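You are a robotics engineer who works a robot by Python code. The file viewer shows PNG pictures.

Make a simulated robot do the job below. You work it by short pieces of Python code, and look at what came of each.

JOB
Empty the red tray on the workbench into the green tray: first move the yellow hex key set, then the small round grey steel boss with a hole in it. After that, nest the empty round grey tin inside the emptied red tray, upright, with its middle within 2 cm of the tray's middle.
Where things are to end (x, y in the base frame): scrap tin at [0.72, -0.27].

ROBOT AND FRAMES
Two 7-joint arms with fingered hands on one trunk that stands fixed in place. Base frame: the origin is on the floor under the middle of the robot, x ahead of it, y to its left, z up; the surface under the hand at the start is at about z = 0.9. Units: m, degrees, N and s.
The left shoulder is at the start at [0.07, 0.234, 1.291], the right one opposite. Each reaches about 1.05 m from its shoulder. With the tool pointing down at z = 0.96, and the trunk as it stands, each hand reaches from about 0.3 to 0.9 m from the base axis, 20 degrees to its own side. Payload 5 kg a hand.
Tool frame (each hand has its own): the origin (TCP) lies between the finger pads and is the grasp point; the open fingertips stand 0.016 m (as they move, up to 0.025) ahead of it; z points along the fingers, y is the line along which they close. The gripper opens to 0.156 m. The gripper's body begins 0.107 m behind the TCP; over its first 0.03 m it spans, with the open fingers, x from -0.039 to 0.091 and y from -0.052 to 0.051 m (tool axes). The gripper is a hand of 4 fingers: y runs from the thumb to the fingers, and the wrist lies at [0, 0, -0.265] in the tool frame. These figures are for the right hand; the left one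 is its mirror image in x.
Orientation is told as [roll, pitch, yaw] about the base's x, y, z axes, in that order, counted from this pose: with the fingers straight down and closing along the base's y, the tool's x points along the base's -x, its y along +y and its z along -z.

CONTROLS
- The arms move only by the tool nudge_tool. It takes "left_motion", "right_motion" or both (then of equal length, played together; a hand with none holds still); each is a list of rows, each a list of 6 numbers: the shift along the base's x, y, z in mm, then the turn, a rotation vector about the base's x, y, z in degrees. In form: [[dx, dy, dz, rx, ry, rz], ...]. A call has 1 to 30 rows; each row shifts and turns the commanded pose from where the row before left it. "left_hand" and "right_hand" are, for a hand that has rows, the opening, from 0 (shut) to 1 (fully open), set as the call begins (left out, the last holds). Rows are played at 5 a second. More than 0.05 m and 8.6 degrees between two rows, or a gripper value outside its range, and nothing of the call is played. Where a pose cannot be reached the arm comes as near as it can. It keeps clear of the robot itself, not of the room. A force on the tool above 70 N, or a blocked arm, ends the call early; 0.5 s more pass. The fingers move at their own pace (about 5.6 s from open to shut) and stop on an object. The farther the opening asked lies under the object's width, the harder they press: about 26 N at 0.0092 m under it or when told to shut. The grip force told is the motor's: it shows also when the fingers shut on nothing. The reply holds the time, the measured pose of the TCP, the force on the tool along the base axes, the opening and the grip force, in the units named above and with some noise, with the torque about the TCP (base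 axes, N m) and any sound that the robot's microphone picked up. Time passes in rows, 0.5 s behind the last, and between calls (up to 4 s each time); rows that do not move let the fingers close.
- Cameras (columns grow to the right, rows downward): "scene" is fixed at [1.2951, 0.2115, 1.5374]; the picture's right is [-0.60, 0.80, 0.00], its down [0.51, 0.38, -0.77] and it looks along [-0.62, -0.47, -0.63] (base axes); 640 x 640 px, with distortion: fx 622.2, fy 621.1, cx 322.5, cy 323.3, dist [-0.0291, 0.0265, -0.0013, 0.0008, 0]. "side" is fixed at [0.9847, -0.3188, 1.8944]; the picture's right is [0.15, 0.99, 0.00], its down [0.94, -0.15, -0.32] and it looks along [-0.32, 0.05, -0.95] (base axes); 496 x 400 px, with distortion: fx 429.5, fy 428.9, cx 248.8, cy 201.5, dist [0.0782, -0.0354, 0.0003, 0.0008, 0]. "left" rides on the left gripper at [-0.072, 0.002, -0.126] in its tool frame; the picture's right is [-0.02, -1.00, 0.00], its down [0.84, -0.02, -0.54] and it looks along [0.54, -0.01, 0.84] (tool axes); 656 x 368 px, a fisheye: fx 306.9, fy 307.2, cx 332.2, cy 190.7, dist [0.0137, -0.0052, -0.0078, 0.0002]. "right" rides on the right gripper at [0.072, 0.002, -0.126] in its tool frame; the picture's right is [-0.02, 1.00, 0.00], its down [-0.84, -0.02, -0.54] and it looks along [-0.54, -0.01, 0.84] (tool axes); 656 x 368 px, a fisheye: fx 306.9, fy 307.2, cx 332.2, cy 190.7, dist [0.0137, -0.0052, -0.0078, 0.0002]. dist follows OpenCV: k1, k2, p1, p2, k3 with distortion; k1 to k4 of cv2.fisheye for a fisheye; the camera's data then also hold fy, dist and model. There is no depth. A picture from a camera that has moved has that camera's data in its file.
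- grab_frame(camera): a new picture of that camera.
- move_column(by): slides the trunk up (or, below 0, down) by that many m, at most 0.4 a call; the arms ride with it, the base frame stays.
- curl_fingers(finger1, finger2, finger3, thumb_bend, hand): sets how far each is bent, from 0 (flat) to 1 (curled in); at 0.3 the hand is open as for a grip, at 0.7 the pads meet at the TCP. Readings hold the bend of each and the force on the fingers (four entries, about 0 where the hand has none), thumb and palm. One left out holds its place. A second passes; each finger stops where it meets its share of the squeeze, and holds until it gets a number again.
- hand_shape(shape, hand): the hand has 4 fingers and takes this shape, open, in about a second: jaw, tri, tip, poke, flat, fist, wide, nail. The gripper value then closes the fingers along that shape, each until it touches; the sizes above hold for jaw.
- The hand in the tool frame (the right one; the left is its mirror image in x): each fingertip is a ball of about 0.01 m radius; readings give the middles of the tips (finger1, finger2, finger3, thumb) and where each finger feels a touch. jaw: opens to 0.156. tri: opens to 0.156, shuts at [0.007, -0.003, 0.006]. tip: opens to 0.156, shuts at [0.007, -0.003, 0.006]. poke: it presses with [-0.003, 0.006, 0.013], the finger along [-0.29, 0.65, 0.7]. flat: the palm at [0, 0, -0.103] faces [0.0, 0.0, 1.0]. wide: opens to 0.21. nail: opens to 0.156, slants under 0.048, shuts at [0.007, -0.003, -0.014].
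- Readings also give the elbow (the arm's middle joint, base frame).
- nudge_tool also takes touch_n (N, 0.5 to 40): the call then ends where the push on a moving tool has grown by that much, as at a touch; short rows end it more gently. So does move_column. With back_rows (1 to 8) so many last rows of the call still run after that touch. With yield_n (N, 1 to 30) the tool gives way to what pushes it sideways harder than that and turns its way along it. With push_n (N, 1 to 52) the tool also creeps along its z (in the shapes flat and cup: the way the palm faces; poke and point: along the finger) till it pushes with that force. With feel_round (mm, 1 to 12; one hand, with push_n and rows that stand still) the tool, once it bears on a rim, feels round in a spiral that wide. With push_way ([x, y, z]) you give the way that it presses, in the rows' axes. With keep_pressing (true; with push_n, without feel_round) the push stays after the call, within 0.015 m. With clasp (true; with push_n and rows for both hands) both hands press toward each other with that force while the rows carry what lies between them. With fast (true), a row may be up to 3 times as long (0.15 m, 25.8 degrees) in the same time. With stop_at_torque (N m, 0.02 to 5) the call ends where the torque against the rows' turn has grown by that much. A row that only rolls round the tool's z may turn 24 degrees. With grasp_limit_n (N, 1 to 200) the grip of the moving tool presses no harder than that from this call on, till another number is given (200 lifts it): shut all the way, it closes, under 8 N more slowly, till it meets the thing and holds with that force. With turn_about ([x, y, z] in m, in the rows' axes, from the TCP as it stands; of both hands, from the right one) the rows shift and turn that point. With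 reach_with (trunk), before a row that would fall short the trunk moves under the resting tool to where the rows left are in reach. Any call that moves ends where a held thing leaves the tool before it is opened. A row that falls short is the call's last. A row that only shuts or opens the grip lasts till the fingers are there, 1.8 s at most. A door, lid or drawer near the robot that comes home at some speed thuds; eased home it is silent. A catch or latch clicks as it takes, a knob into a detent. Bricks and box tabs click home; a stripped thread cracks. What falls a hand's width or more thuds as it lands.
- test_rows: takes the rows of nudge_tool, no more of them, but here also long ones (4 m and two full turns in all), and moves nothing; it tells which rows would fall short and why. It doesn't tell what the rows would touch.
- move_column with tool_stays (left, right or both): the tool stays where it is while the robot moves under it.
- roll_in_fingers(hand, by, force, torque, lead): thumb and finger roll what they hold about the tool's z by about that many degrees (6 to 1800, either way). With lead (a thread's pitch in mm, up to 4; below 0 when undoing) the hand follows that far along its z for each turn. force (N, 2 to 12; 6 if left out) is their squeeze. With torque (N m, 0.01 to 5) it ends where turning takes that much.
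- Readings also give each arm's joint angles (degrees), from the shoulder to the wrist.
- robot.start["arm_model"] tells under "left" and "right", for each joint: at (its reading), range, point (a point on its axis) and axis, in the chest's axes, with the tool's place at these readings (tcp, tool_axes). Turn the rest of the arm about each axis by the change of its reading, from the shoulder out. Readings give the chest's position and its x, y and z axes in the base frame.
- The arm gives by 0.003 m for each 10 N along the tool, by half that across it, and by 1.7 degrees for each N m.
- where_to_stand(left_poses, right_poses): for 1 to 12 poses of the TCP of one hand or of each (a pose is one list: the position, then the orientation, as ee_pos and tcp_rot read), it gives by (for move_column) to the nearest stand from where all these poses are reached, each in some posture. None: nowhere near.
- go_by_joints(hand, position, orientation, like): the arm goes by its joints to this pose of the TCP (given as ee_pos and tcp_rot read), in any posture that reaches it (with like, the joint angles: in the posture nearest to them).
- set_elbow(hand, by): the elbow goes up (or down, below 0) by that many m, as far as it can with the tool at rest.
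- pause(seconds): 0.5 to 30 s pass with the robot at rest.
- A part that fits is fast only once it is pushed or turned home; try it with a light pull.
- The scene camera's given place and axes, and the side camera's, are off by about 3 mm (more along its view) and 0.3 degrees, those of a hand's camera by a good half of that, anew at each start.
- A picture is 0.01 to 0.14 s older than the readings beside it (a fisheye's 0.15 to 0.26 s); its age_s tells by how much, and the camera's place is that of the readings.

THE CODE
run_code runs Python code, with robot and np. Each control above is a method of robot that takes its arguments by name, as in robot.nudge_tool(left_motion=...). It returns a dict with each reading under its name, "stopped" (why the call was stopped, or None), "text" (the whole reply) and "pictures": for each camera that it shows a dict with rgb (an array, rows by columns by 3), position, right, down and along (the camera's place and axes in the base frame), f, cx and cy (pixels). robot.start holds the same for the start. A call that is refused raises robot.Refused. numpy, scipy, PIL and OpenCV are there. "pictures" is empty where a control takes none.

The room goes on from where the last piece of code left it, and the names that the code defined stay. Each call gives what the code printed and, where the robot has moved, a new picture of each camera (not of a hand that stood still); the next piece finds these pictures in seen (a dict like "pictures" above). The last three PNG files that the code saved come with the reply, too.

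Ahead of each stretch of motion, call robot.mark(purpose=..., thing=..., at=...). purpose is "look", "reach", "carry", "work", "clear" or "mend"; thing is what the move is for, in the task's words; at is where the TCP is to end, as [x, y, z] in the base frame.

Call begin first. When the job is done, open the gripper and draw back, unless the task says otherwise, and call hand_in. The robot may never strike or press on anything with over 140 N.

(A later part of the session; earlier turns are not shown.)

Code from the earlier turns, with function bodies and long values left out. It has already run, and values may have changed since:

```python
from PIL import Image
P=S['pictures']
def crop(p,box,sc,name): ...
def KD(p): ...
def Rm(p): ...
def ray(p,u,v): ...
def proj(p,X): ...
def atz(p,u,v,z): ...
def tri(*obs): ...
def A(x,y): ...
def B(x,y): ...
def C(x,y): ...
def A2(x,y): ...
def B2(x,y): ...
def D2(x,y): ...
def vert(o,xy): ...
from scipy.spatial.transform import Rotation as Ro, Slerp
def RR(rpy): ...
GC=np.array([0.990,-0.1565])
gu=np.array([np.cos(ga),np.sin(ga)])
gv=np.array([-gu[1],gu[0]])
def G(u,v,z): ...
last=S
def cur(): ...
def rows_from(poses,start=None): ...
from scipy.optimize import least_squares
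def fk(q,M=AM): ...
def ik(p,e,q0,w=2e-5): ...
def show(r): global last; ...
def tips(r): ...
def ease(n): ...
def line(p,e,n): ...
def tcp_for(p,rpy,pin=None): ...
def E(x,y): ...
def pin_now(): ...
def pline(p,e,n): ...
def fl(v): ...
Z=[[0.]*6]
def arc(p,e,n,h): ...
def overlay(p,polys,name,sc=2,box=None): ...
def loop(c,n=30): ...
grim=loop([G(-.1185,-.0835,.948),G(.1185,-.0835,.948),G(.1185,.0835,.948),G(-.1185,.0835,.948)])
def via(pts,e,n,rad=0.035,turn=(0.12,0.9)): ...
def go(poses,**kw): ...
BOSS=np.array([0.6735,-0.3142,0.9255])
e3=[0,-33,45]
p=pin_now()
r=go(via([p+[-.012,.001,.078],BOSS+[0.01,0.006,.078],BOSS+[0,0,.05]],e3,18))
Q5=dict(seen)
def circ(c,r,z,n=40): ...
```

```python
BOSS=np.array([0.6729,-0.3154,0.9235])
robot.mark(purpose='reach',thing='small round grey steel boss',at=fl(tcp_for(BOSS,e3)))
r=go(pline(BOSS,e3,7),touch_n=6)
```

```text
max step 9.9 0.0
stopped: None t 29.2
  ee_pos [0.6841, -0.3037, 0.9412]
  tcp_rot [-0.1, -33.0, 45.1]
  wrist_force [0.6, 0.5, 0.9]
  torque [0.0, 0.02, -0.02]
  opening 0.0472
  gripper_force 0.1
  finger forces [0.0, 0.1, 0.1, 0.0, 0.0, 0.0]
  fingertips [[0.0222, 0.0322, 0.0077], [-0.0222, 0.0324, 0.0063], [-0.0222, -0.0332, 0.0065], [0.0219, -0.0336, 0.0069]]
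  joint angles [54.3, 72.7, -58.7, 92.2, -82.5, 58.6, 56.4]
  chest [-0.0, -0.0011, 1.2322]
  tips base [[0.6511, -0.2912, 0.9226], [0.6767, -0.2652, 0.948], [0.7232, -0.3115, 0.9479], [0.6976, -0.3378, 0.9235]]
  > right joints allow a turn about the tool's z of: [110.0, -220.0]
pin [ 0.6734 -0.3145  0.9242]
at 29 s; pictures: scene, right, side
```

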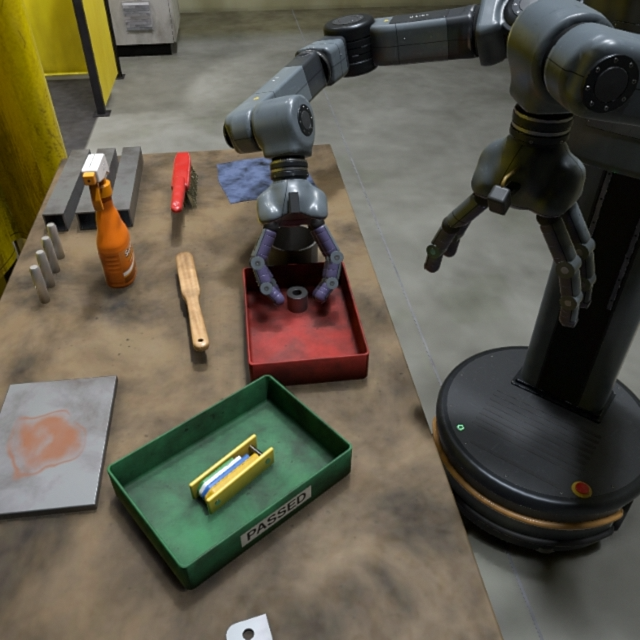

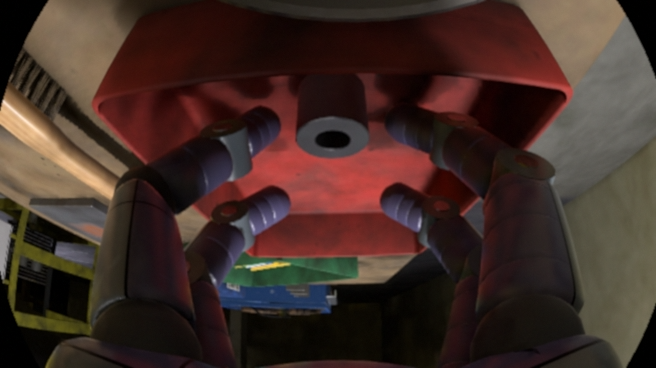

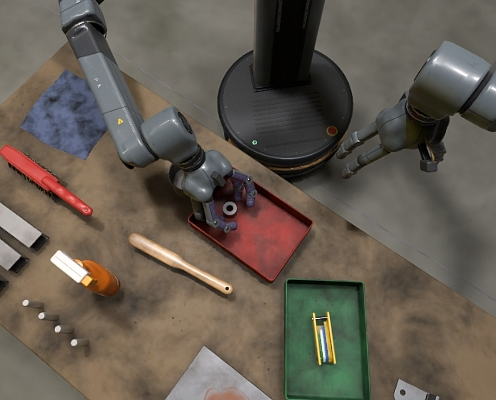

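```python
Q6=dict(seen)
print(*tri((Q5['right'],328.3,61.5),(Q6['right'],332,139),C(615,502),A(479,409),B(462,494)))
r=robot.nudge_tool(right_motion=Z*5,right_hand=0.022/0.156); show(r)
ff=r['right_finger forces']; assert ff[0]>7 and ff[4]>7
grip_boss=pin_now().copy()
e4=[0,-33,-8]; BT=G(-0.081,0.0,grip_boss[2])
robot.mark(purpose='carry',thing='small round grey steel boss',at=fl(tcp_for(BT,e4)))
r=go(pline(grip_boss+[0.006,0.006,0.06],e3,6))
```

```text
[ 0.6727 -0.3155  0.933 ] [0.4533590535903488, 0.9092758898350599, 2.8558377127850236, 0.8366464084520001, 2.9934037542388876]
stopped: None t 31.1
  ee_pos [0.6846, -0.3042, 0.9415]
  tcp_rot [-0.1, -33.0, 45.1]
  wrist_force [0.4, 0.3, 1.1]
  torque [0.0, -0.02, 0.0]
  opening 0.0271
  gripper_force 13.9
  finger forces [12.2, 0.1, 0.0, 0.0, 12.1, 0.0]
  fingertips [[0.0218, 0.0229, 0.0058], [-0.0218, 0.0076, -0.0002], [-0.0217, -0.0085, 0.0015], [0.0214, -0.023, 0.0056]]
  joint angles [54.2, 72.7, -58.7, 92.2, -82.5, 58.5, 56.3]
  chest [-0.0, -0.0012, 1.2322]
  tips base [[0.6577, -0.2987, 0.9247], [0.6921, -0.286, 0.9535], [0.704, -0.2967, 0.9521], [0.6904, -0.331, 0.9252]]
  > right joints allow a turn about the tool's z of: [110.0, -220.0]
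max step 13.5 0.0
stopped: None t 32.7
  ee_pos [0.69, -0.2985, 0.9994]
  tcp_rot [-0.1, -33.0, 45.1]
  wrist_force [-0.5, -0.5, -0.8]
  torque [-0.01, 0.0, 0.01]
  opening 0.0271
  gripper_force 14.3
  finger forces [12.1, 0.1, 0.1, 0.0, 12.1, 0.0]
  fingertips [[0.0218, 0.0229, 0.0058], [-0.0218, 0.0076, -0.0002], [-0.0217, -0.0085, 0.0015], [0.0235, -0.0236, 0.0058]]
  joint angles [59.0, 71.6, -56.2, 92.2, -83.0, 65.3, 59.3]
  chest [0.0001, -0.0012, 1.2322]
  tips base [[0.6631, -0.293, 0.9826], [0.6975, -0.2803, 1.0114], [0.7094, -0.291, 1.01], [0.695, -0.3269, 0.9818]]
  > right joints allow a turn about the tool's z of: [110.0, -230.0]
pin [ 0.6793 -0.3093  0.9824]
at 33 s; pictures: scene, right, side
```

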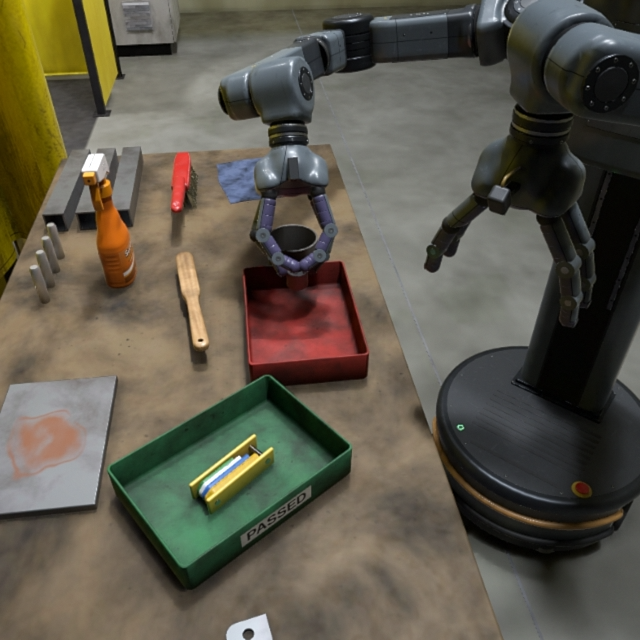

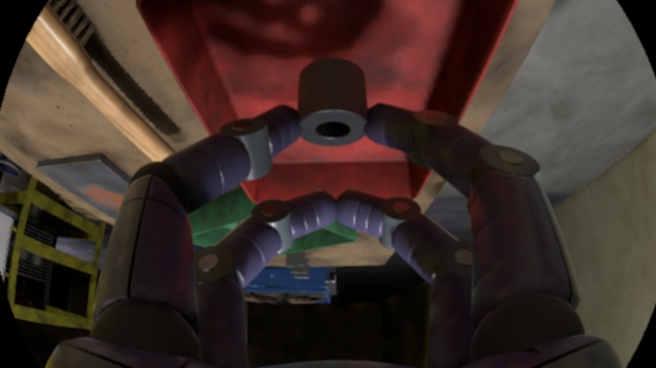

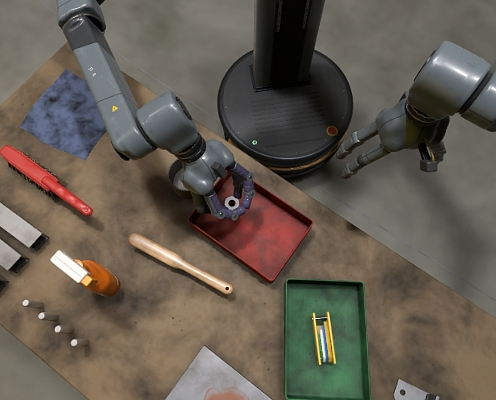

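```python
Q7=dict(seen)
def br(p,box,sc):
    im=Image.fromarray((255*(p['rgb']/255.)**0.6).astype(np.uint8)).crop(box); return np.array(im.resize((im.width*sc,im.height*sc),Image.BICUBIC))
g=robot.grab_frame(camera='right'); print(g.keys() if isinstance(g,dict) else type(g)); print(g.get('clock'))
Q7b=g['pictures']['right']
Image.fromarray(np.hstack([br(q,(275,45,395,170),5) for q in (Q6['right'],Q7['right'],Q7b)])).save('a.png')
Image.fromarray(br(Q7['side'],(195,160,270,235),12)).save('b.png')
Image.fromarray(br(Q7['scene'],(250,220,345,310),10)).save('c.png')
print(proj(Q7['side'],pin_now()+[0,0,.009]),proj(P['side'],[0.6727,-0.3155,0.933]),A(479,409)[1:])
```

```text
dict_keys(['stopped', 'text', 'taken', 'pictures'])
None
[[231.7155 202.3536]] [[229.6256 208.0161]] (229.41666666666669, 207.75)
at 33 s; pictures: a.png, b.png, c.png
```

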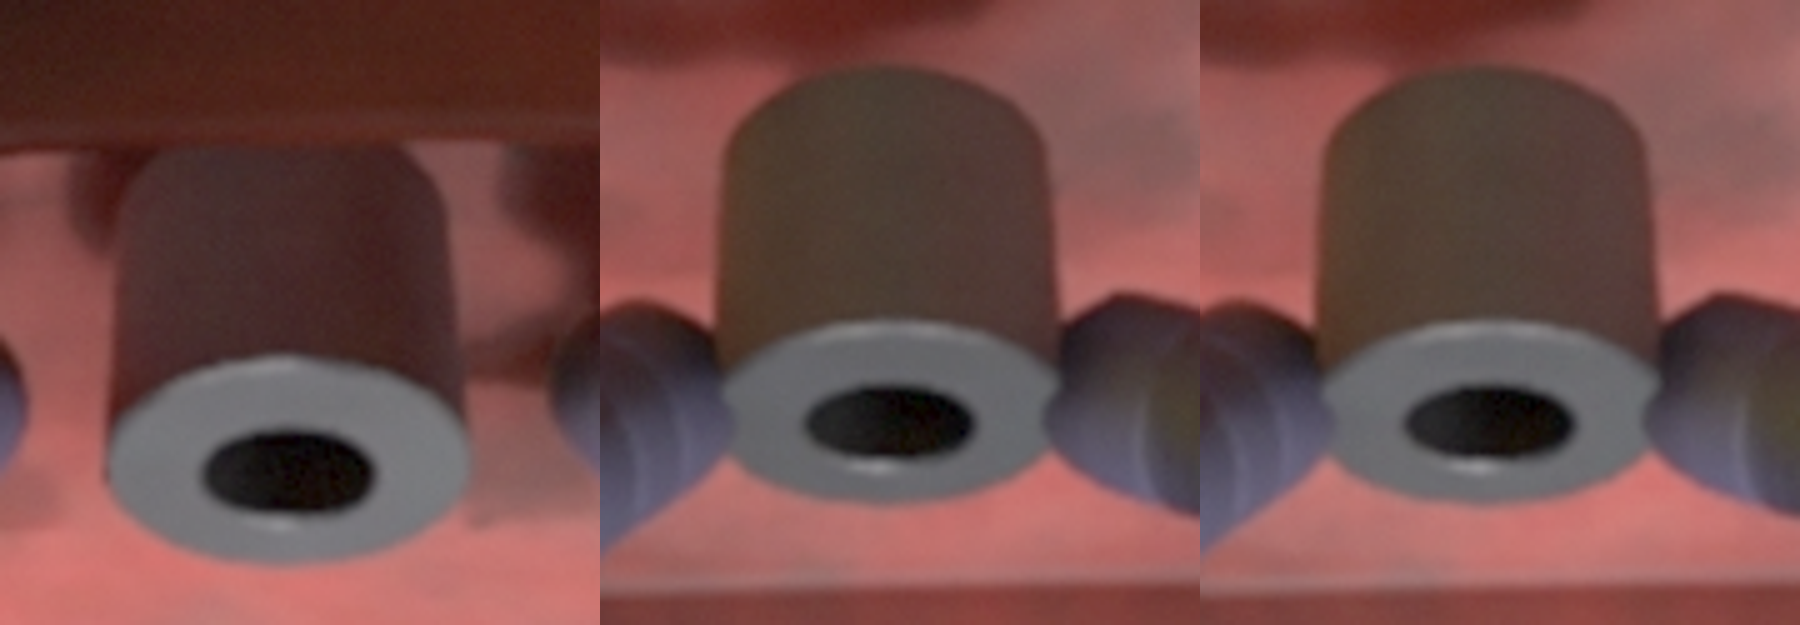

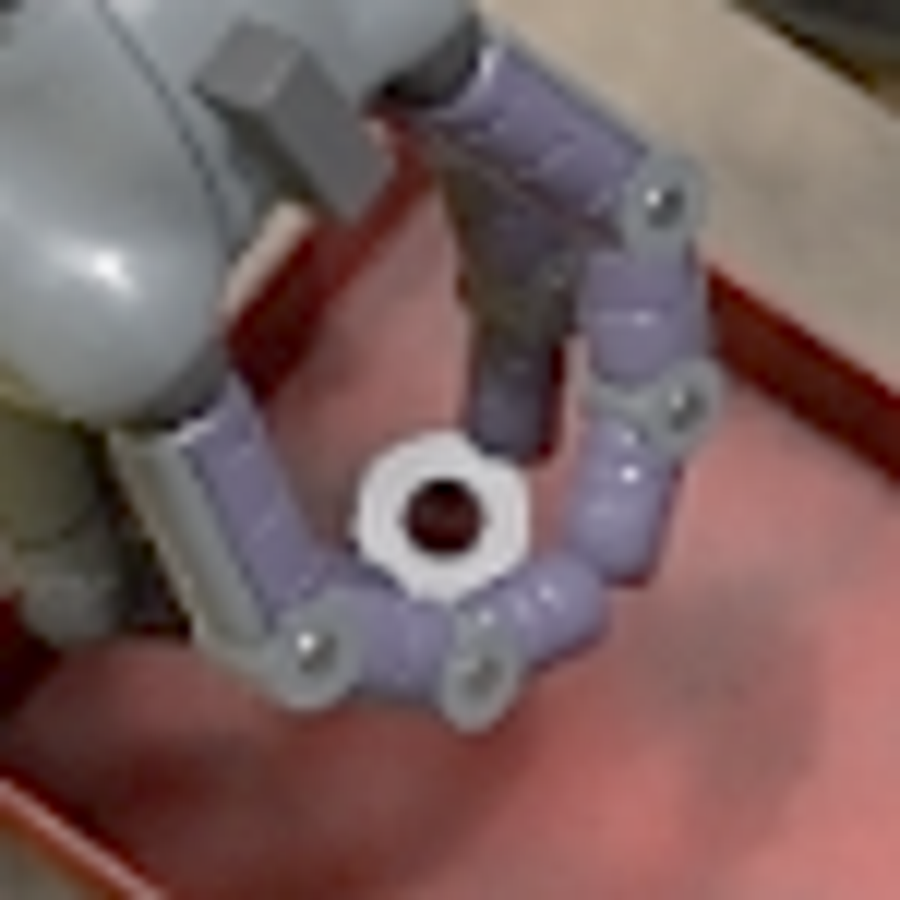

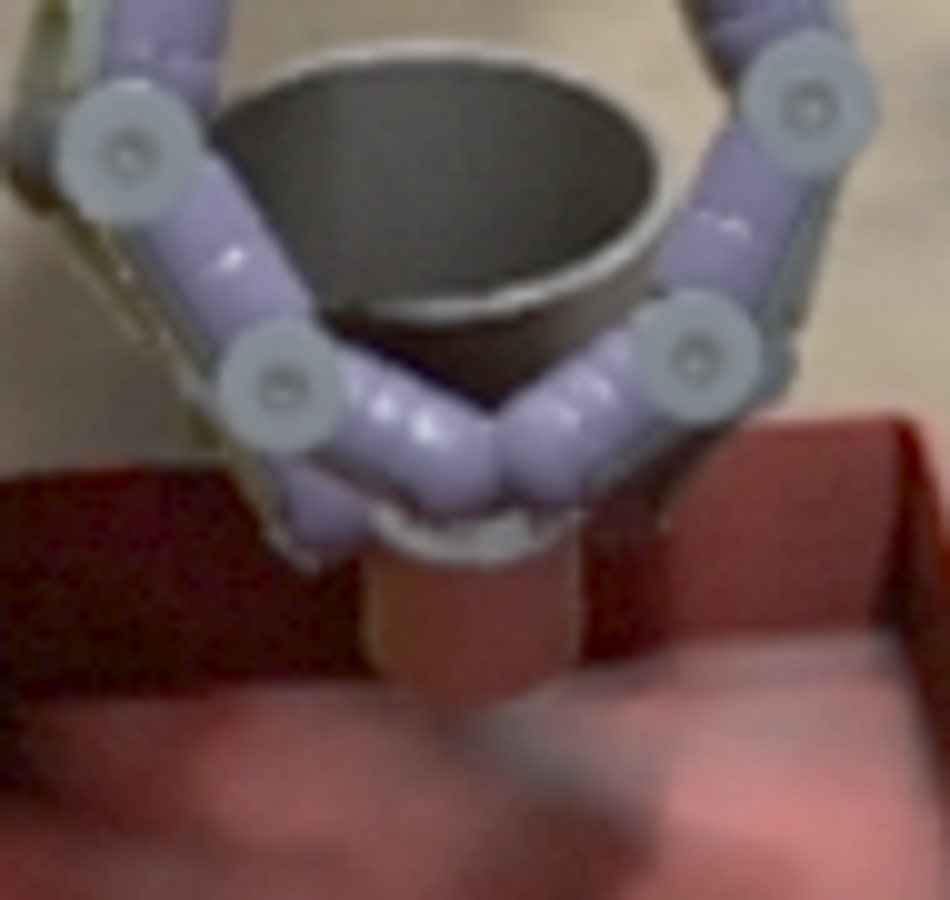

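```python
def px(x,y,k): return (275+(x-600*k+.5)/5-.5,45+(y+.5)/5-.5)
def fitcyl(p,top,bot,c0,r=0.0165,h=0.028,extra=[]):
    top=np.array(top);bot=np.array(bot)
    def model(x):
        R=Ro.from_rotvec([x[3],x[4],0]).as_matrix(); c=circ([0,0],r,0,360)
        return c@R.T+x[:3],(c-[0,0,h])@R.T+x[:3]
    def f(x):
        T,Bm=model(x); out=[]
        for pts,M in((top,T),(bot,Bm)):
            uv=proj(p,M)
            for q in pts:
                i=np.argmin(np.linalg.norm(uv-q,axis=1)); t=uv[(i+1)%360]-uv[i-1]; t/=np.linalg.norm(t); d=q-uv[i]; out.append(t[0]*d[1]-t[1]*d[0])
        for pp,u,v in extra: out+=list(proj(pp,x[:3])[0]-[u,v])
        return out
    s=least_squares(f,np.r_[c0,0,0],x_scale=[.001]*3+[.02]*2); return s.x,np.abs(s.fun).max()
x6,e=fitcyl(Q6['right'],[px(*q,0) for q in [(108,462),(470,462),(290,356),(290,566)]],[px(*q,0) for q in [(150,168),(420,168)]],[.6727,-.3155,.933],extra=[A(479,409)])
print(x6[:3]-np.array([0.6734,-0.3145,0.9242]),np.degrees(x6[3:]),e)
x7,e=fitcyl(Q7['right'],[px(*q,1) for q in [(725,383),(1058,380),(890,320),(890,505),(770,476),(1010,476)]],[px(*q,1) for q in [(885,65),(750,120),(1020,118)]],pin_now()+[0,0,.005],extra=[(Q7['side'],231.6,202.6)])
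print(x7[:3]-pin_now(),np.degrees(x7[3:]),e)
print(last['text'])
```

```text
[ 0.0006 -0.0003  0.0069] [-0.0406 -1.1088] 0.9718871787888475
[0.0002 0.0001 0.0022] [-4.0021  3.8363] 1.1346590437179087
clock: 32.7
left_ee_pos: [0.6715, 0.014, 1.1023]
left_tcp_rot: [0.1, 0.0, 0.0]
left_wrist_force: [0.1, -0.6, -0.4]
left_torque: [-0.02, -0.01, -0.02]
left_opening: 0.1558
left_gripper_force: 0.1
left_shape: jaw
left_bend: [0.3, 0.3, 0.3, 0.3]
left_finger forces: [0.1, 0.0, 0.0, 0.1, 0.0, 0.1]
left_fingertips: [[-0.0221, 0.0884, 0.0066], [0.0217, 0.0878, 0.0058], [0.0218, -0.088, 0.0057], [-0.0218, -0.0879, 0.0055]]
left_joint angles: [98.0, 21.5, -83.8, 66.0, -86.8, 101.4, -44.7]
left_elbow: [0.4048, 0.3295, 1.2831]
right_ee_pos: [0.69, -0.2985, 0.9994]
right_tcp_rot: [-0.1, -33.0, 45.1]
right_wrist_force: [-0.5, -0.5, -0.8]
right_torque: [-0.01, 0.0, 0.01]
right_opening: 0.0271
right_gripper_force: 14.3
right_shape: jaw
right_bend: [0.64, 0.72, 0.72, 0.62]
right_finger forces: [12.1, 0.1, 0.1, 0.0, 12.1, 0.0]
right_fingertips: [[0.0218, 0.0229, 0.0058], [-0.0218, 0.0076, -0.0002], [-0.0217, -0.0085, 0.0015], [0.0235, -0.0236, 0.0058]]
right_touch: [[0.0219, 0.016, 0.006], -, -, [0.0226, -0.0154, 0.0053]]
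right_joint angles: [59.0, 71.6, -56.2, 92.2, -83.0, 65.3, 59.3]
right_elbow: [0.197, -0.5574, 1.1761]
right joints allow a turn about the tool's z of: [110.0, -230.0]
trunk travel left (down, up): [-0.617, 0.323]
chest position: [0.0001, -0.0012, 1.2322]
chest axes: [[1.0, 0.0, -0.0004], [0.0, 1.0, 0.0002], [0.0004, -0.0002, 1.0]]
at 33 s; pictures: none, as the robot has not moved
```

```python
c0=np.array([.6727,-.3155,.933]); d=np.array(last['right_ee_pos'])-np.array([0.6846,-0.3042,0.9415])
for c in (c0,c0+d):
    print([proj(P['scene'],circ(c,.0165,c[2]-h,200))[:,1].max().round(2) for h in (0,.028)])
print('seen start',B(462,533)[2],B(462,615)[2],'seen now',220+563.5/10-.5,220+712.5/10-.5)
Image.fromarray(np.hstack([br(P['scene'],(275,260,320,320),12),br(Q5['scene'],(275,260,320,320),12),br(Q7['scene'],(275,260,320,320),12)])).save('a.png')
```

```text
[np.float64(298.71), np.float64(312.34)]
[np.float64(271.79), np.float64(286.5)]
seen start 298.4166666666667 312.0833333333333 seen now 275.85 290.75
at 33 s; pictures: a.png
```

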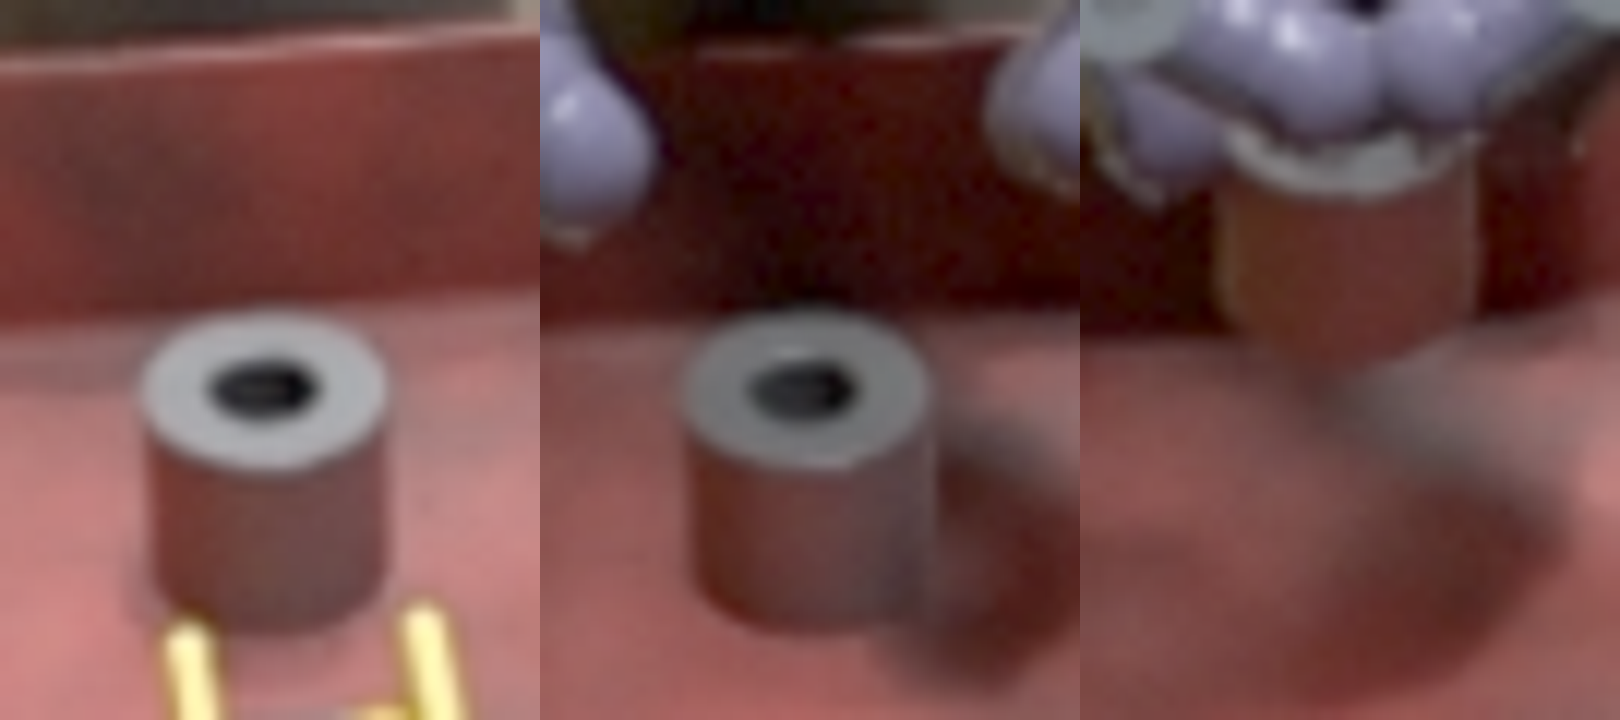

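```python
def hole(p):
    g=p['rgb'].astype(float).mean(2)[118:142,311:356]; m=np.clip(45-g,0,25); ys,xs=np.mgrid[118:142,311:356]
    return round((m*xs).sum()/m.sum(),2),round((m*ys).sum()/m.sum(),2),p['age_s']
print({k:v['age_s'] for k,v in last['pictures'].items()})
if 'right' in last['pictures']: print('call',hole(last['pictures']['right']))
print(hole(Q7['right']),hole(Q7b))
for i in range(5):
    g=robot.grab_frame(camera='right'); print(hole(g['pictures']['right']),g['taken'],g['text'][:80])
```

```text
{}
(np.float64(332.86), np.float64(129.06), 0.221) (np.float64(332.89), np.float64(129.06), 0.221)
(np.float64(332.89), np.float64(129.06), 0.221)  taken
(np.float64(332.89), np.float64(129.05), 0.221)  taken
(np.float64(332.89), np.float64(129.06), 0.221)  taken
(np.float64(332.85), np.float64(129.07), 0.221)  taken
(np.float64(332.91), np.float64(129.06), 0.221)  taken
at 33 s; pictures: none, as the robot has not moved
```

```python
p=pin_now(); B2_=np.array([p[0]+0.012,p[1]+0.012,0.938])
robot.mark(purpose='mend',thing='small round grey steel boss',at=fl(tcp_for([B2_[0],B2_[1],0.918],e3)))
r=go(pline(B2_,e3,5))
print(hole(robot.grab_frame(camera='right')['pictures']['right']))
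r=robot.nudge_tool(right_motion=[[0,0,-2.5,0,0,0]]*5,touch_n=2.5); show(r); print(pin_now())
print(hole(robot.grab_frame(camera='right')['pictures']['right']))
```

```text
max step 12.9 0.0
stopped: None t 34.0
  ee_pos [0.7024, -0.2875, 0.9559]
  tcp_rot [0.1, -33.0, 44.7]
  wrist_force [1.1, 0.5, -0.5]
  torque [0.01, -0.02, 0.04]
  opening 0.0271
  gripper_force 14.2
  finger forces [12.2, 0.0, 0.0, 0.0, 12.2, 0.0]
  fingertips [[0.0218, 0.0229, 0.0058], [-0.0218, 0.0076, -0.0002], [-0.0217, -0.0085, 0.0015], [0.0235, -0.0236, 0.0058]]
  joint angles [58.1, 69.1, -59.8, 90.2, -84.6, 60.7, 59.1]
  chest [-0.0, -0.0011, 1.2325]
  tips base [[0.6755, -0.2819, 0.9392], [0.71, -0.2693, 0.968], [0.7219, -0.2802, 0.9664], [0.7072, -0.3159, 0.9382]]
  > right joints allow a turn about the tool's z of: [110.0, -230.0]
pin [ 0.6916 -0.2982  0.9389]
(np.float64(332.74), np.float64(129.05), 0.208)
stopped: stopped in row 5 (right hand): the force on the tool changed by as much as was asked; the commanded pose now lies on the row's line, as far along as the tool got t 35.6
  ee_pos [0.7013, -0.2872, 0.9491]
  tcp_rot [0.1, -33.0, 44.7]
  wrist_force [0.6, 0.5, -0.6]
  torque [0.0, -0.01, -0.01]
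  opening 0.027
  gripper_force 14.6
  finger forces [12.4, 0.0, 0.1, 0.0, 12.3, 0.0]
  fingertips [[0.0218, 0.0229, 0.0058], [-0.0218, 0.0076, -0.0002], [-0.0217, -0.0085, 0.0015], [0.0225, -0.0227, 0.0045]]
  joint angles [57.5, 69.0, -60.0, 90.1, -84.7, 60.1, 58.9]
  chest [-0.0002, -0.0011, 1.2324]
  tips base [[0.6744, -0.2816, 0.9324], [0.7089, -0.269, 0.9612], [0.7208, -0.2799, 0.9596], [0.7056, -0.3149, 0.933]]
  > right joints allow a turn about the tool's z of: [110.0, -230.0]
  > stopped in row 5 (right hand): the force on the tool changed by as much as was asked; the commanded pose now lies on the row's line, as far along as the tool got
[ 0.6905 -0.2979  0.9321]
(np.float64(332.68), np.float64(129.48), 0.216)
at 36 s; pictures: scene, right, side
```

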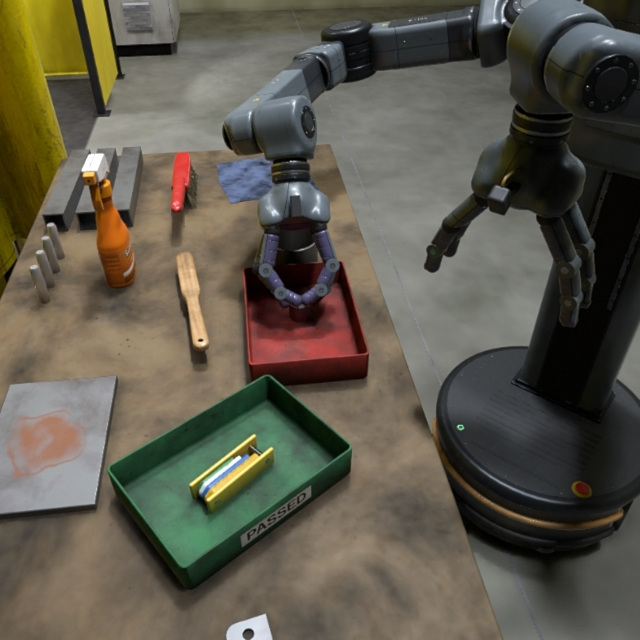

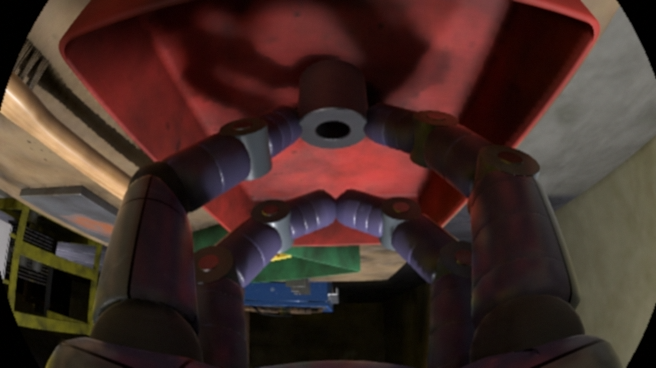

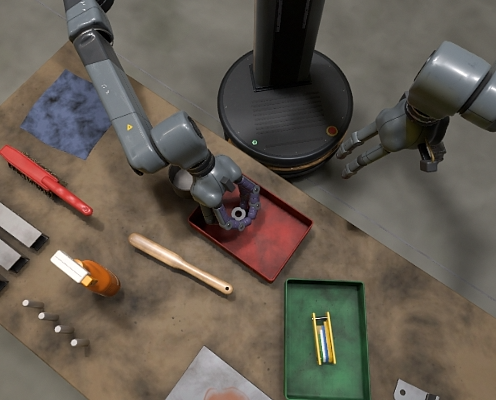

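```python
r=robot.nudge_tool(right_motion=Z*3,right_hand=0.044/0.156); show(r); print(pin_now())
g=robot.grab_frame(camera='right')['pictures']['right']; gs=robot.grab_frame(camera='side')['pictures']['side']; gc=robot.grab_frame(camera='scene')['pictures']['scene']
Image.fromarray(br(g,(275,45,395,170),5)).save('a.png')
Image.fromarray(br(gs,(215,190,265,240),12)).save('b.png')
Image.fromarray(br(gc,(270,280,330,340),12)).save('c.png')
```

```text
stopped: None t 37.1
  ee_pos [0.7015, -0.2874, 0.9489]
  tcp_rot [0.1, -33.0, 44.7]
  wrist_force [-1.8, -0.2, -0.2]
  torque [0.04, 0.02, 0.02]
  opening 0.043
  gripper_force 0.0
  finger forces [0.0, 0.0, 0.1, 0.0, 0.0, 0.1]
  fingertips [[0.0216, 0.0312, 0.0058], [-0.0217, 0.0312, 0.0059], [-0.0225, -0.0313, 0.006], [0.0217, -0.032, 0.007]]
  joint angles [57.5, 69.0, -60.0, 90.0, -84.7, 60.1, 58.9]
  chest [-0.0001, -0.0011, 1.2325]
  tips base [[0.6689, -0.2758, 0.9323], [0.6947, -0.2502, 0.9558], [0.7393, -0.294, 0.9561], [0.7138, -0.3202, 0.9312]]
  > right joints allow a turn about the tool's z of: [110.0, -230.0]
[ 0.6907 -0.2981  0.9319]
at 37 s; pictures: scene, right, side, a.png, b.png, c.png
```

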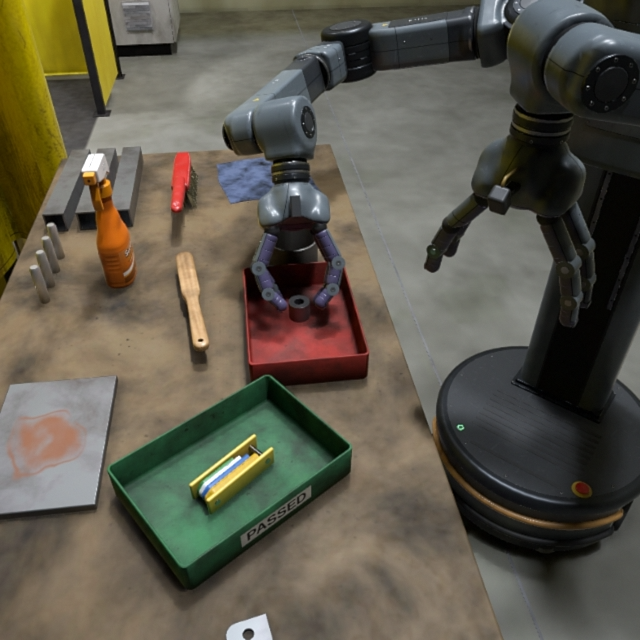

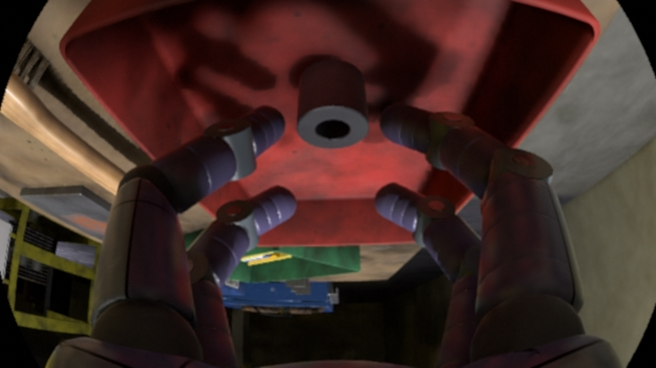

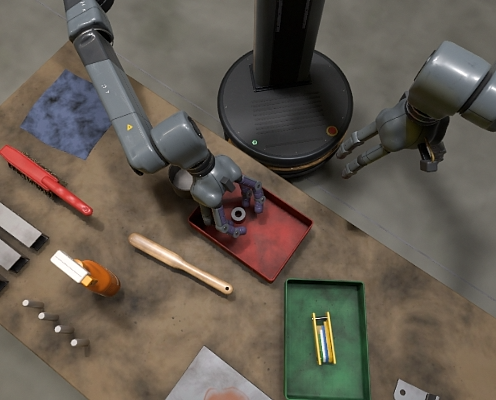

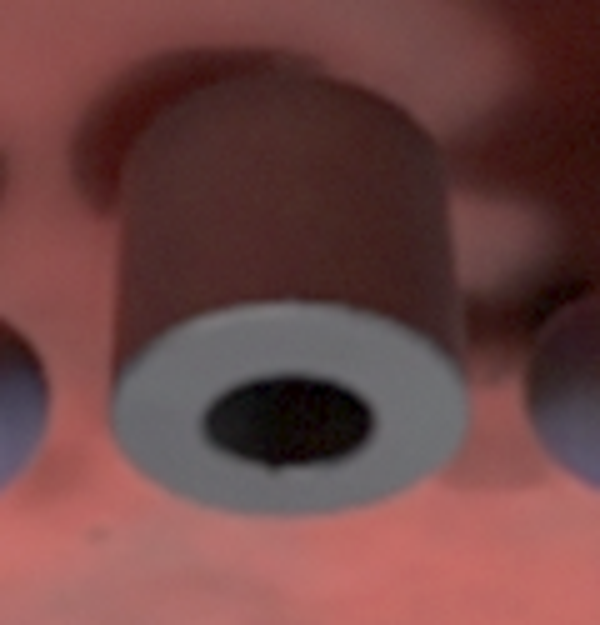

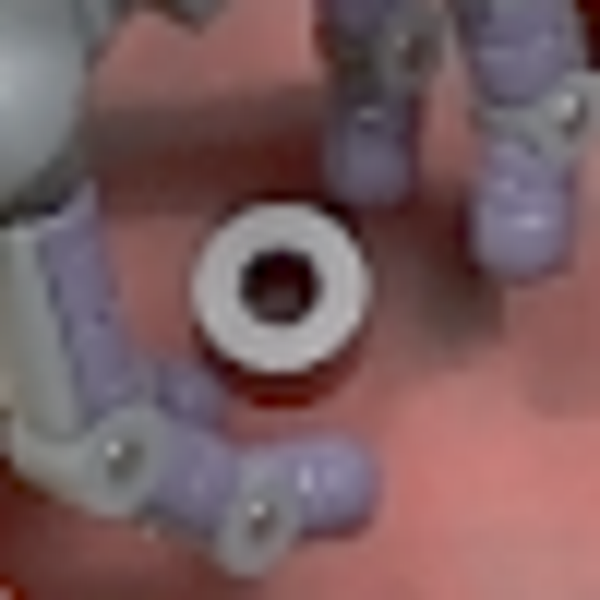

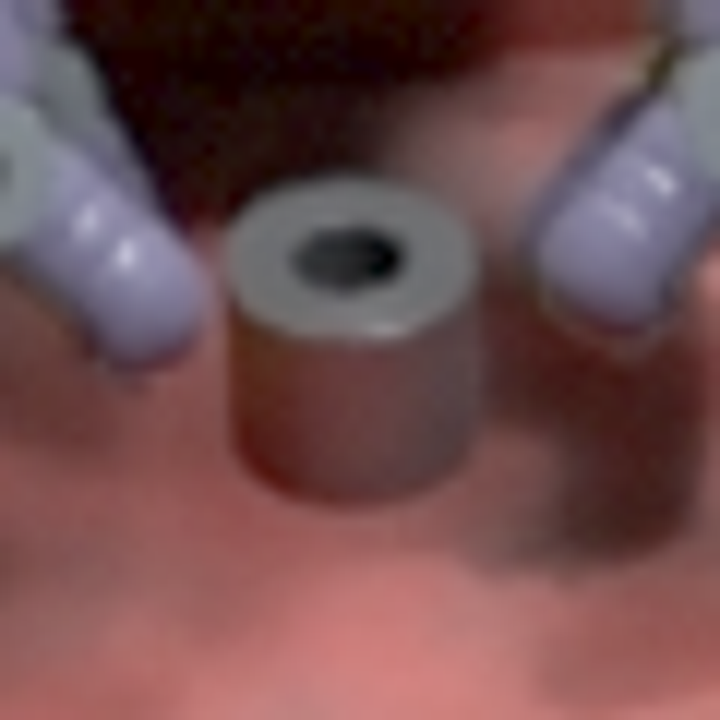

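```python
X,res=tri((g,*px(290,419,0)),(gs,215+281.5/12-.5,190+287.5/12-.5),(gc,270+348.5/12-.5,280+259.5/12-.5)); print(X,res,atz(g,*px(290,419,0),0.9325))
assert np.linalg.norm(X[:2]-pin_now()[:2])<0.005
BOSS2=np.array([X[0],X[1],0.9195])
r=go(pline(BOSS2,e3,3),touch_n=4)
r=robot.nudge_tool(right_motion=Z*5,right_hand=0.018/0.156); show(r)
print(r['right_touch'])
ff=r['right_finger forces']; assert ff[0]>7 and ff[4]>7
ga_=robot.grab_frame(camera='right')['pictures']['right']
grip_boss=pin_now().copy(); BT=G(-0.078,0.0,grip_boss[2])
robot.mark(purpose='carry',thing='small round grey steel boss',at=fl(tcp_for(BT,e4)))
r=go(pline(grip_boss+[0.012,0.012,0.065],e3,8))
gb_=robot.grab_frame(camera='right')['pictures']['right']
Image.fromarray(np.hstack([br(q,(275,55,395,180),5) for q in (ga_,gb_)])).save('a.png')
```

```text
[ 0.689  -0.2974  0.9338] [1.3952490402668287, 0.7402230519421444, 2.0513372451235456] [ 0.6915 -0.2969  0.9325]
max step 5.6 0.1
stopped: None t 38.1
  ee_pos [0.7, -0.2867, 0.936]
  tcp_rot [0.1, -33.1, 45.2]
  wrist_force [-0.4, -0.3, -0.6]
  torque [-0.03, 0.0, -0.02]
  opening 0.0435
  gripper_force 0.0
  finger forces [0.0, 0.0, 0.2, 0.0, 0.1, 0.0]
  fingertips [[0.0216, 0.0312, 0.0058], [-0.0217, 0.0312, 0.0059], [-0.0225, -0.0313, 0.006], [0.0217, -0.032, 0.007]]
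  joint angles [56.3, 69.0, -60.3, 90.0, -84.5, 58.9, 57.9]
  chest [-0.0001, -0.0011, 1.2325]
  tips base [[0.6673, -0.2753, 0.9194], [0.6929, -0.2495, 0.943], [0.7378, -0.293, 0.9432], [0.7126, -0.3194, 0.9182]]
  > right joints allow a turn about the tool's z of: [110.0, -230.0]
pin [ 0.6893 -0.2974  0.919 ]
stopped: None t 40.1
  ee_pos [0.7005, -0.2868, 0.9359]
  tcp_rot [0.1, -33.1, 45.2]
  wrist_force [-0.4, 0.2, -0.4]
  torque [0.01, -0.05, 0.01]
  opening 0.0239
  gripper_force 17.5
  finger forces [18.2, 0.0, 0.0, 0.1, 18.3, 0.1]
  fingertips [[0.022, 0.0235, 0.0063], [-0.0219, 0.0068, 0.0014], [-0.0222, -0.0075, 0.001], [0.0222, -0.0216, 0.0061]]
  joint angles [56.3, 68.9, -60.3, 89.9, -84.5, 58.8, 57.8]
  chest [0.0001, -0.0011, 1.2325]
  tips base [[0.6732, -0.2809, 0.9186], [0.7091, -0.2685, 0.9467], [0.7193, -0.2785, 0.9472], [0.7051, -0.3128, 0.9186]]
  > right joints allow a turn about the tool's z of: [110.0, -230.0]
[[0.0218, 0.0169, 0.0058], None, None, [0.0223, -0.0152, 0.0055]]
max step 11.3 0.0
stopped: None t 42.2
  ee_pos [0.7124, -0.2744, 1.0022]
  tcp_rot [0.0, -33.2, 44.7]
  wrist_force [0.5, 0.2, -0.3]
  torque [-0.03, -0.02, -0.05]
  opening 0.0233
  gripper_force 15.3
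  finger forces [15.2, 0.0, 0.0, 0.1, 15.1, 0.0]
  fingertips [[0.022, 0.0235, 0.0063], [-0.0219, 0.0068, 0.0014], [-0.0222, -0.0075, 0.001], [0.0222, -0.0216, 0.0061]]
  joint angles [62.0, 66.6, -58.1, 89.4, -85.8, 66.0, 61.9]
  chest [0.0001, -0.0012, 1.2325]
  tips base [[0.6852, -0.2682, 0.9849], [0.7212, -0.2561, 1.013], [0.7313, -0.2663, 1.0135], [0.7168, -0.3005, 0.9849]]
  > right joints allow a turn about the tool's z of: [110.0, -230.0]
pin [ 0.7017 -0.285   0.9851]
at 42 s; pictures: scene, right, side, a.png
```

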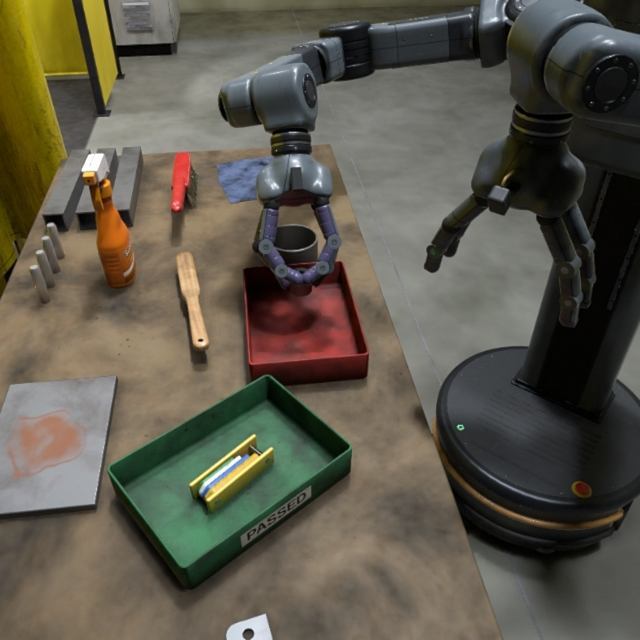

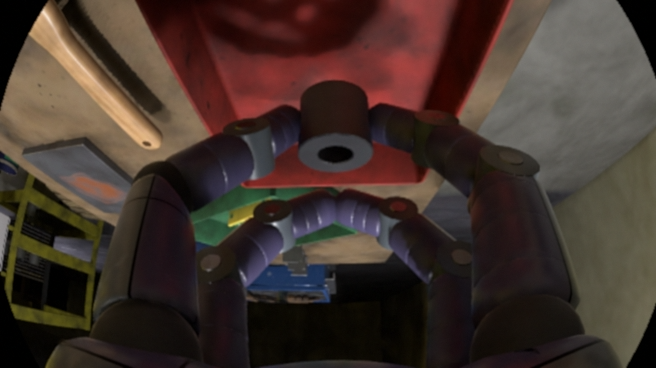

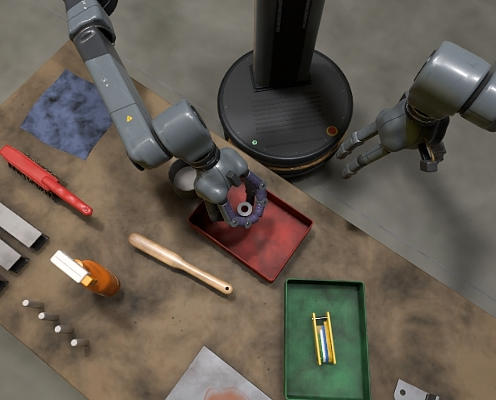

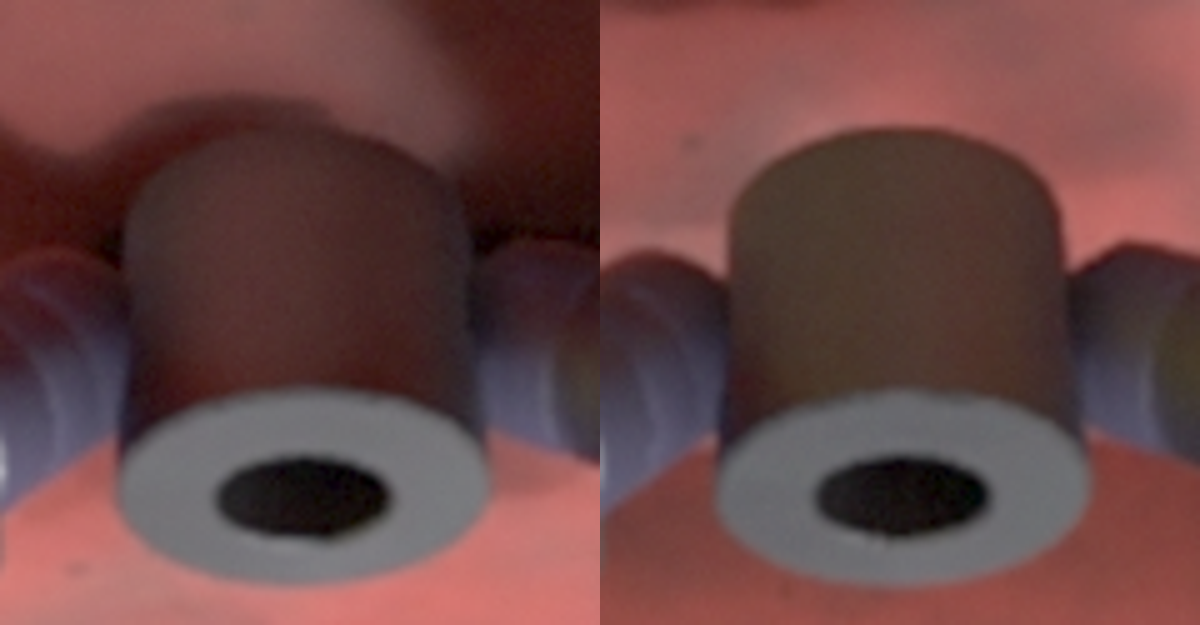

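```python
e4=[0,-33,-10]
r=go(arc(G(-0.076,-0.002,0.972),e4,12,0.016))
g=robot.grab_frame(camera='right')['pictures']['right']
hexo=loop([G(-.0505,-.0215,.931),G(-.054,.009,.931),G(.048,.0195,.931),G(.051,-.012,.931)],15)
overlay(g,[grim,hexo,circ(G(-0.077,-0.002,0),.0165,.905)],'a.png')
```

```text
max step 28.8 6.2
stopped: None t 45.1
  ee_pos [0.9291, -0.1464, 0.9889]
  tcp_rot [-0.4, -32.8, -9.7]
  wrist_force [-0.3, 0.6, -1.8]
  torque [-0.02, -0.07, -0.03]
  opening 0.0233
  gripper_force 15.5
  finger forces [15.1, 0.0, 0.0, 0.0, 14.9, 0.0]
  fingertips [[0.022, 0.0235, 0.0063], [-0.0219, 0.0068, 0.0014], [-0.0222, -0.0075, 0.001], [0.0222, -0.0216, 0.0061]]
  joint angles [81.2, 18.3, -67.8, 43.9, -128.2, 69.6, 124.6]
  chest [0.0001, -0.0011, 1.2325]
  tips base [[0.9183, -0.1208, 0.9715], [0.9492, -0.1429, 0.9995], [0.9467, -0.157, 1.0001], [0.9102, -0.1651, 0.9719]]
  > right joints allow a turn about the tool's z of: [50.0, -300.0]
pin [ 0.9141 -0.1439  0.9719]
at 45 s; pictures: scene, right, side, a.png
```

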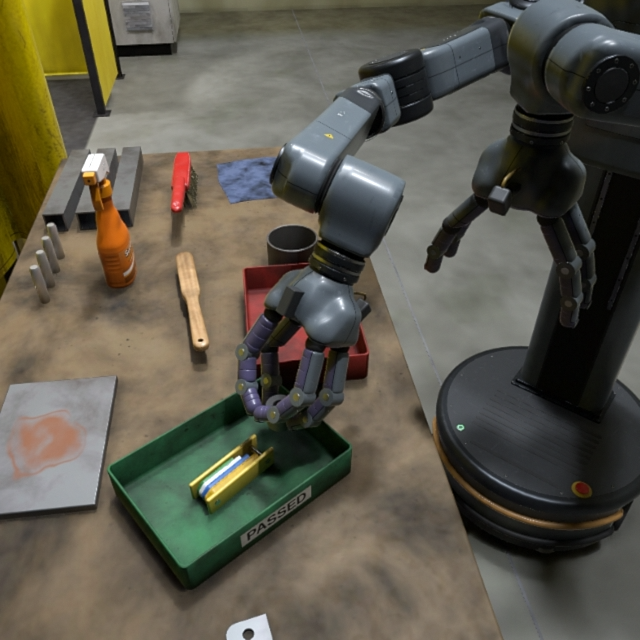

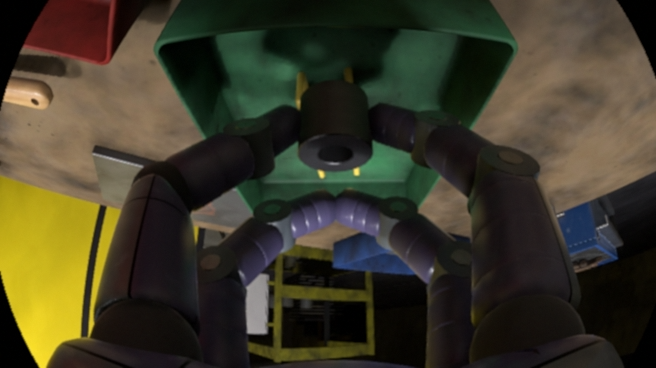

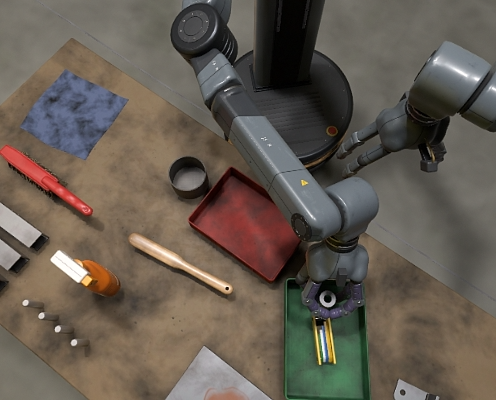

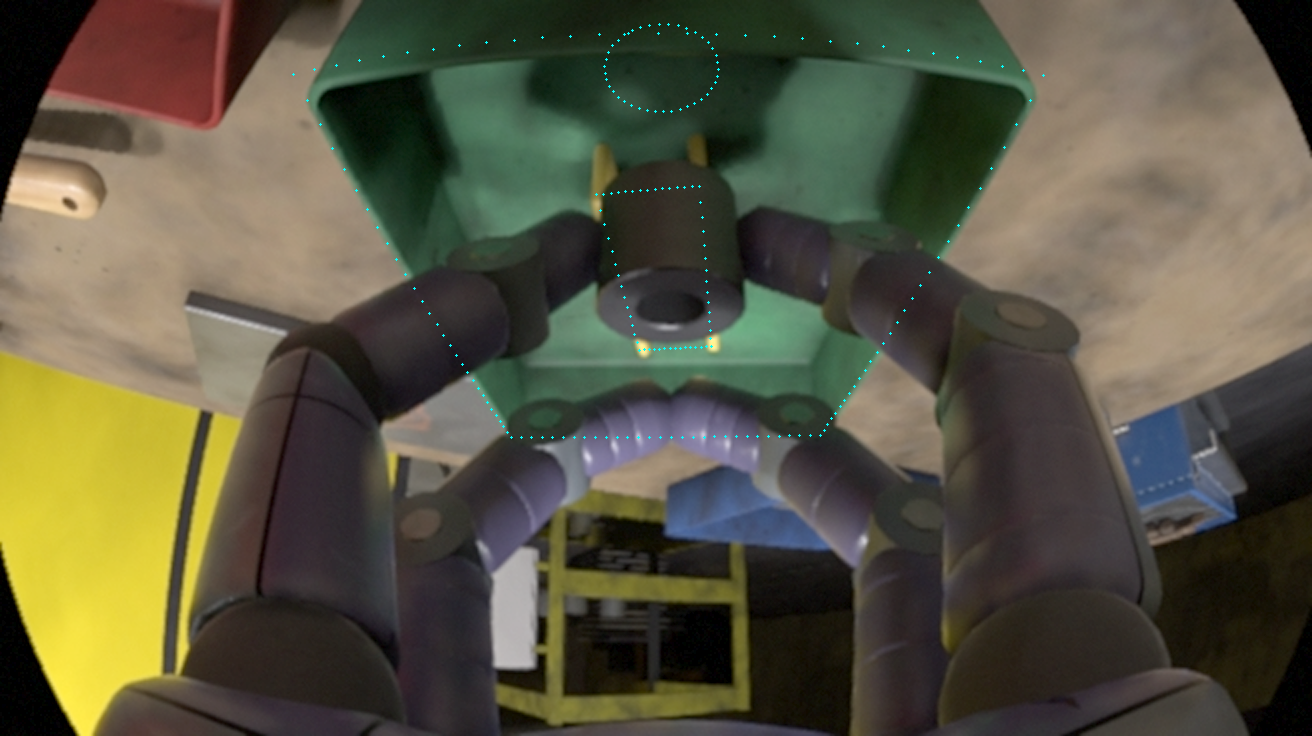

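```python
Q8=dict(seen)
Image.fromarray(br(g,(270,10,400,190),6)).save('a.png')
def uv_(X): return np.array([(X[:2]-GC)@gu,(X[:2]-GC)@gv,X[2]])
for obs in ([(g,157.5,46.5),A2(117,97),B2(690,60)],[(g,514.5,44),A2(655,121),B2(1026,347)]):
    X,res=tri(*obs); print(uv_(X),res, uv_(tri(obs[0],obs[1])[0]),uv_(tri(obs[0],obs[2])[0]))
for z in (.947,.949,.951): print('inner rim edge',uv_(atz(g,332,29,z)))
for z in (.904,.907,.91): print('hex foot',uv_(atz(g,301,71.5,z)),uv_(atz(g,348,67.5,z)))
X,res=tri((g,335.5,154),(Q8['side'],327,298)); print('boss top',uv_(X),res,'pin',uv_(pin_now()))
Image.fromarray(br(Q8['side'],(275,265,380,375),9)).save('b.png')
print(proj(Q8['side'],pin_now()+[0,0,.014]))
```

```text
[-0.1168 -0.0808  0.9514] [3.9794371591190276, 3.8665590352728, 1.3793876516959356] [-0.1159 -0.0815  0.9505] [-0.116  -0.0765  0.9546]
[-0.1175  0.0816  0.9501] [2.702791279704806, 1.1635651695011735, 1.9362040817787316] [-0.1174  0.0797  0.9526] [-0.1167  0.0819  0.9499]
inner rim edge [-0.1113 -0.0015  0.947 ]
inner rim edge [-0.1128 -0.0015  0.949 ]
inner rim edge [-0.1142 -0.0016  0.951 ]
hex foot [-0.0459 -0.0213  0.904 ] [-0.0492  0.0095  0.904 ]
hex foot [-0.0487 -0.0209  0.907 ] [-0.052   0.0093  0.907 ]
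hex foot [-0.0516 -0.0206  0.91  ] [-0.0547  0.009   0.91  ]
boss top [-0.0765 -0.0017  0.9867] [1.4734958537045977, 1.4734958537046046] pin [-0.0769 -0.0024  0.9719]
[[327.3295 297.904 ]]
at 45 s; pictures: a.png, b.png
```

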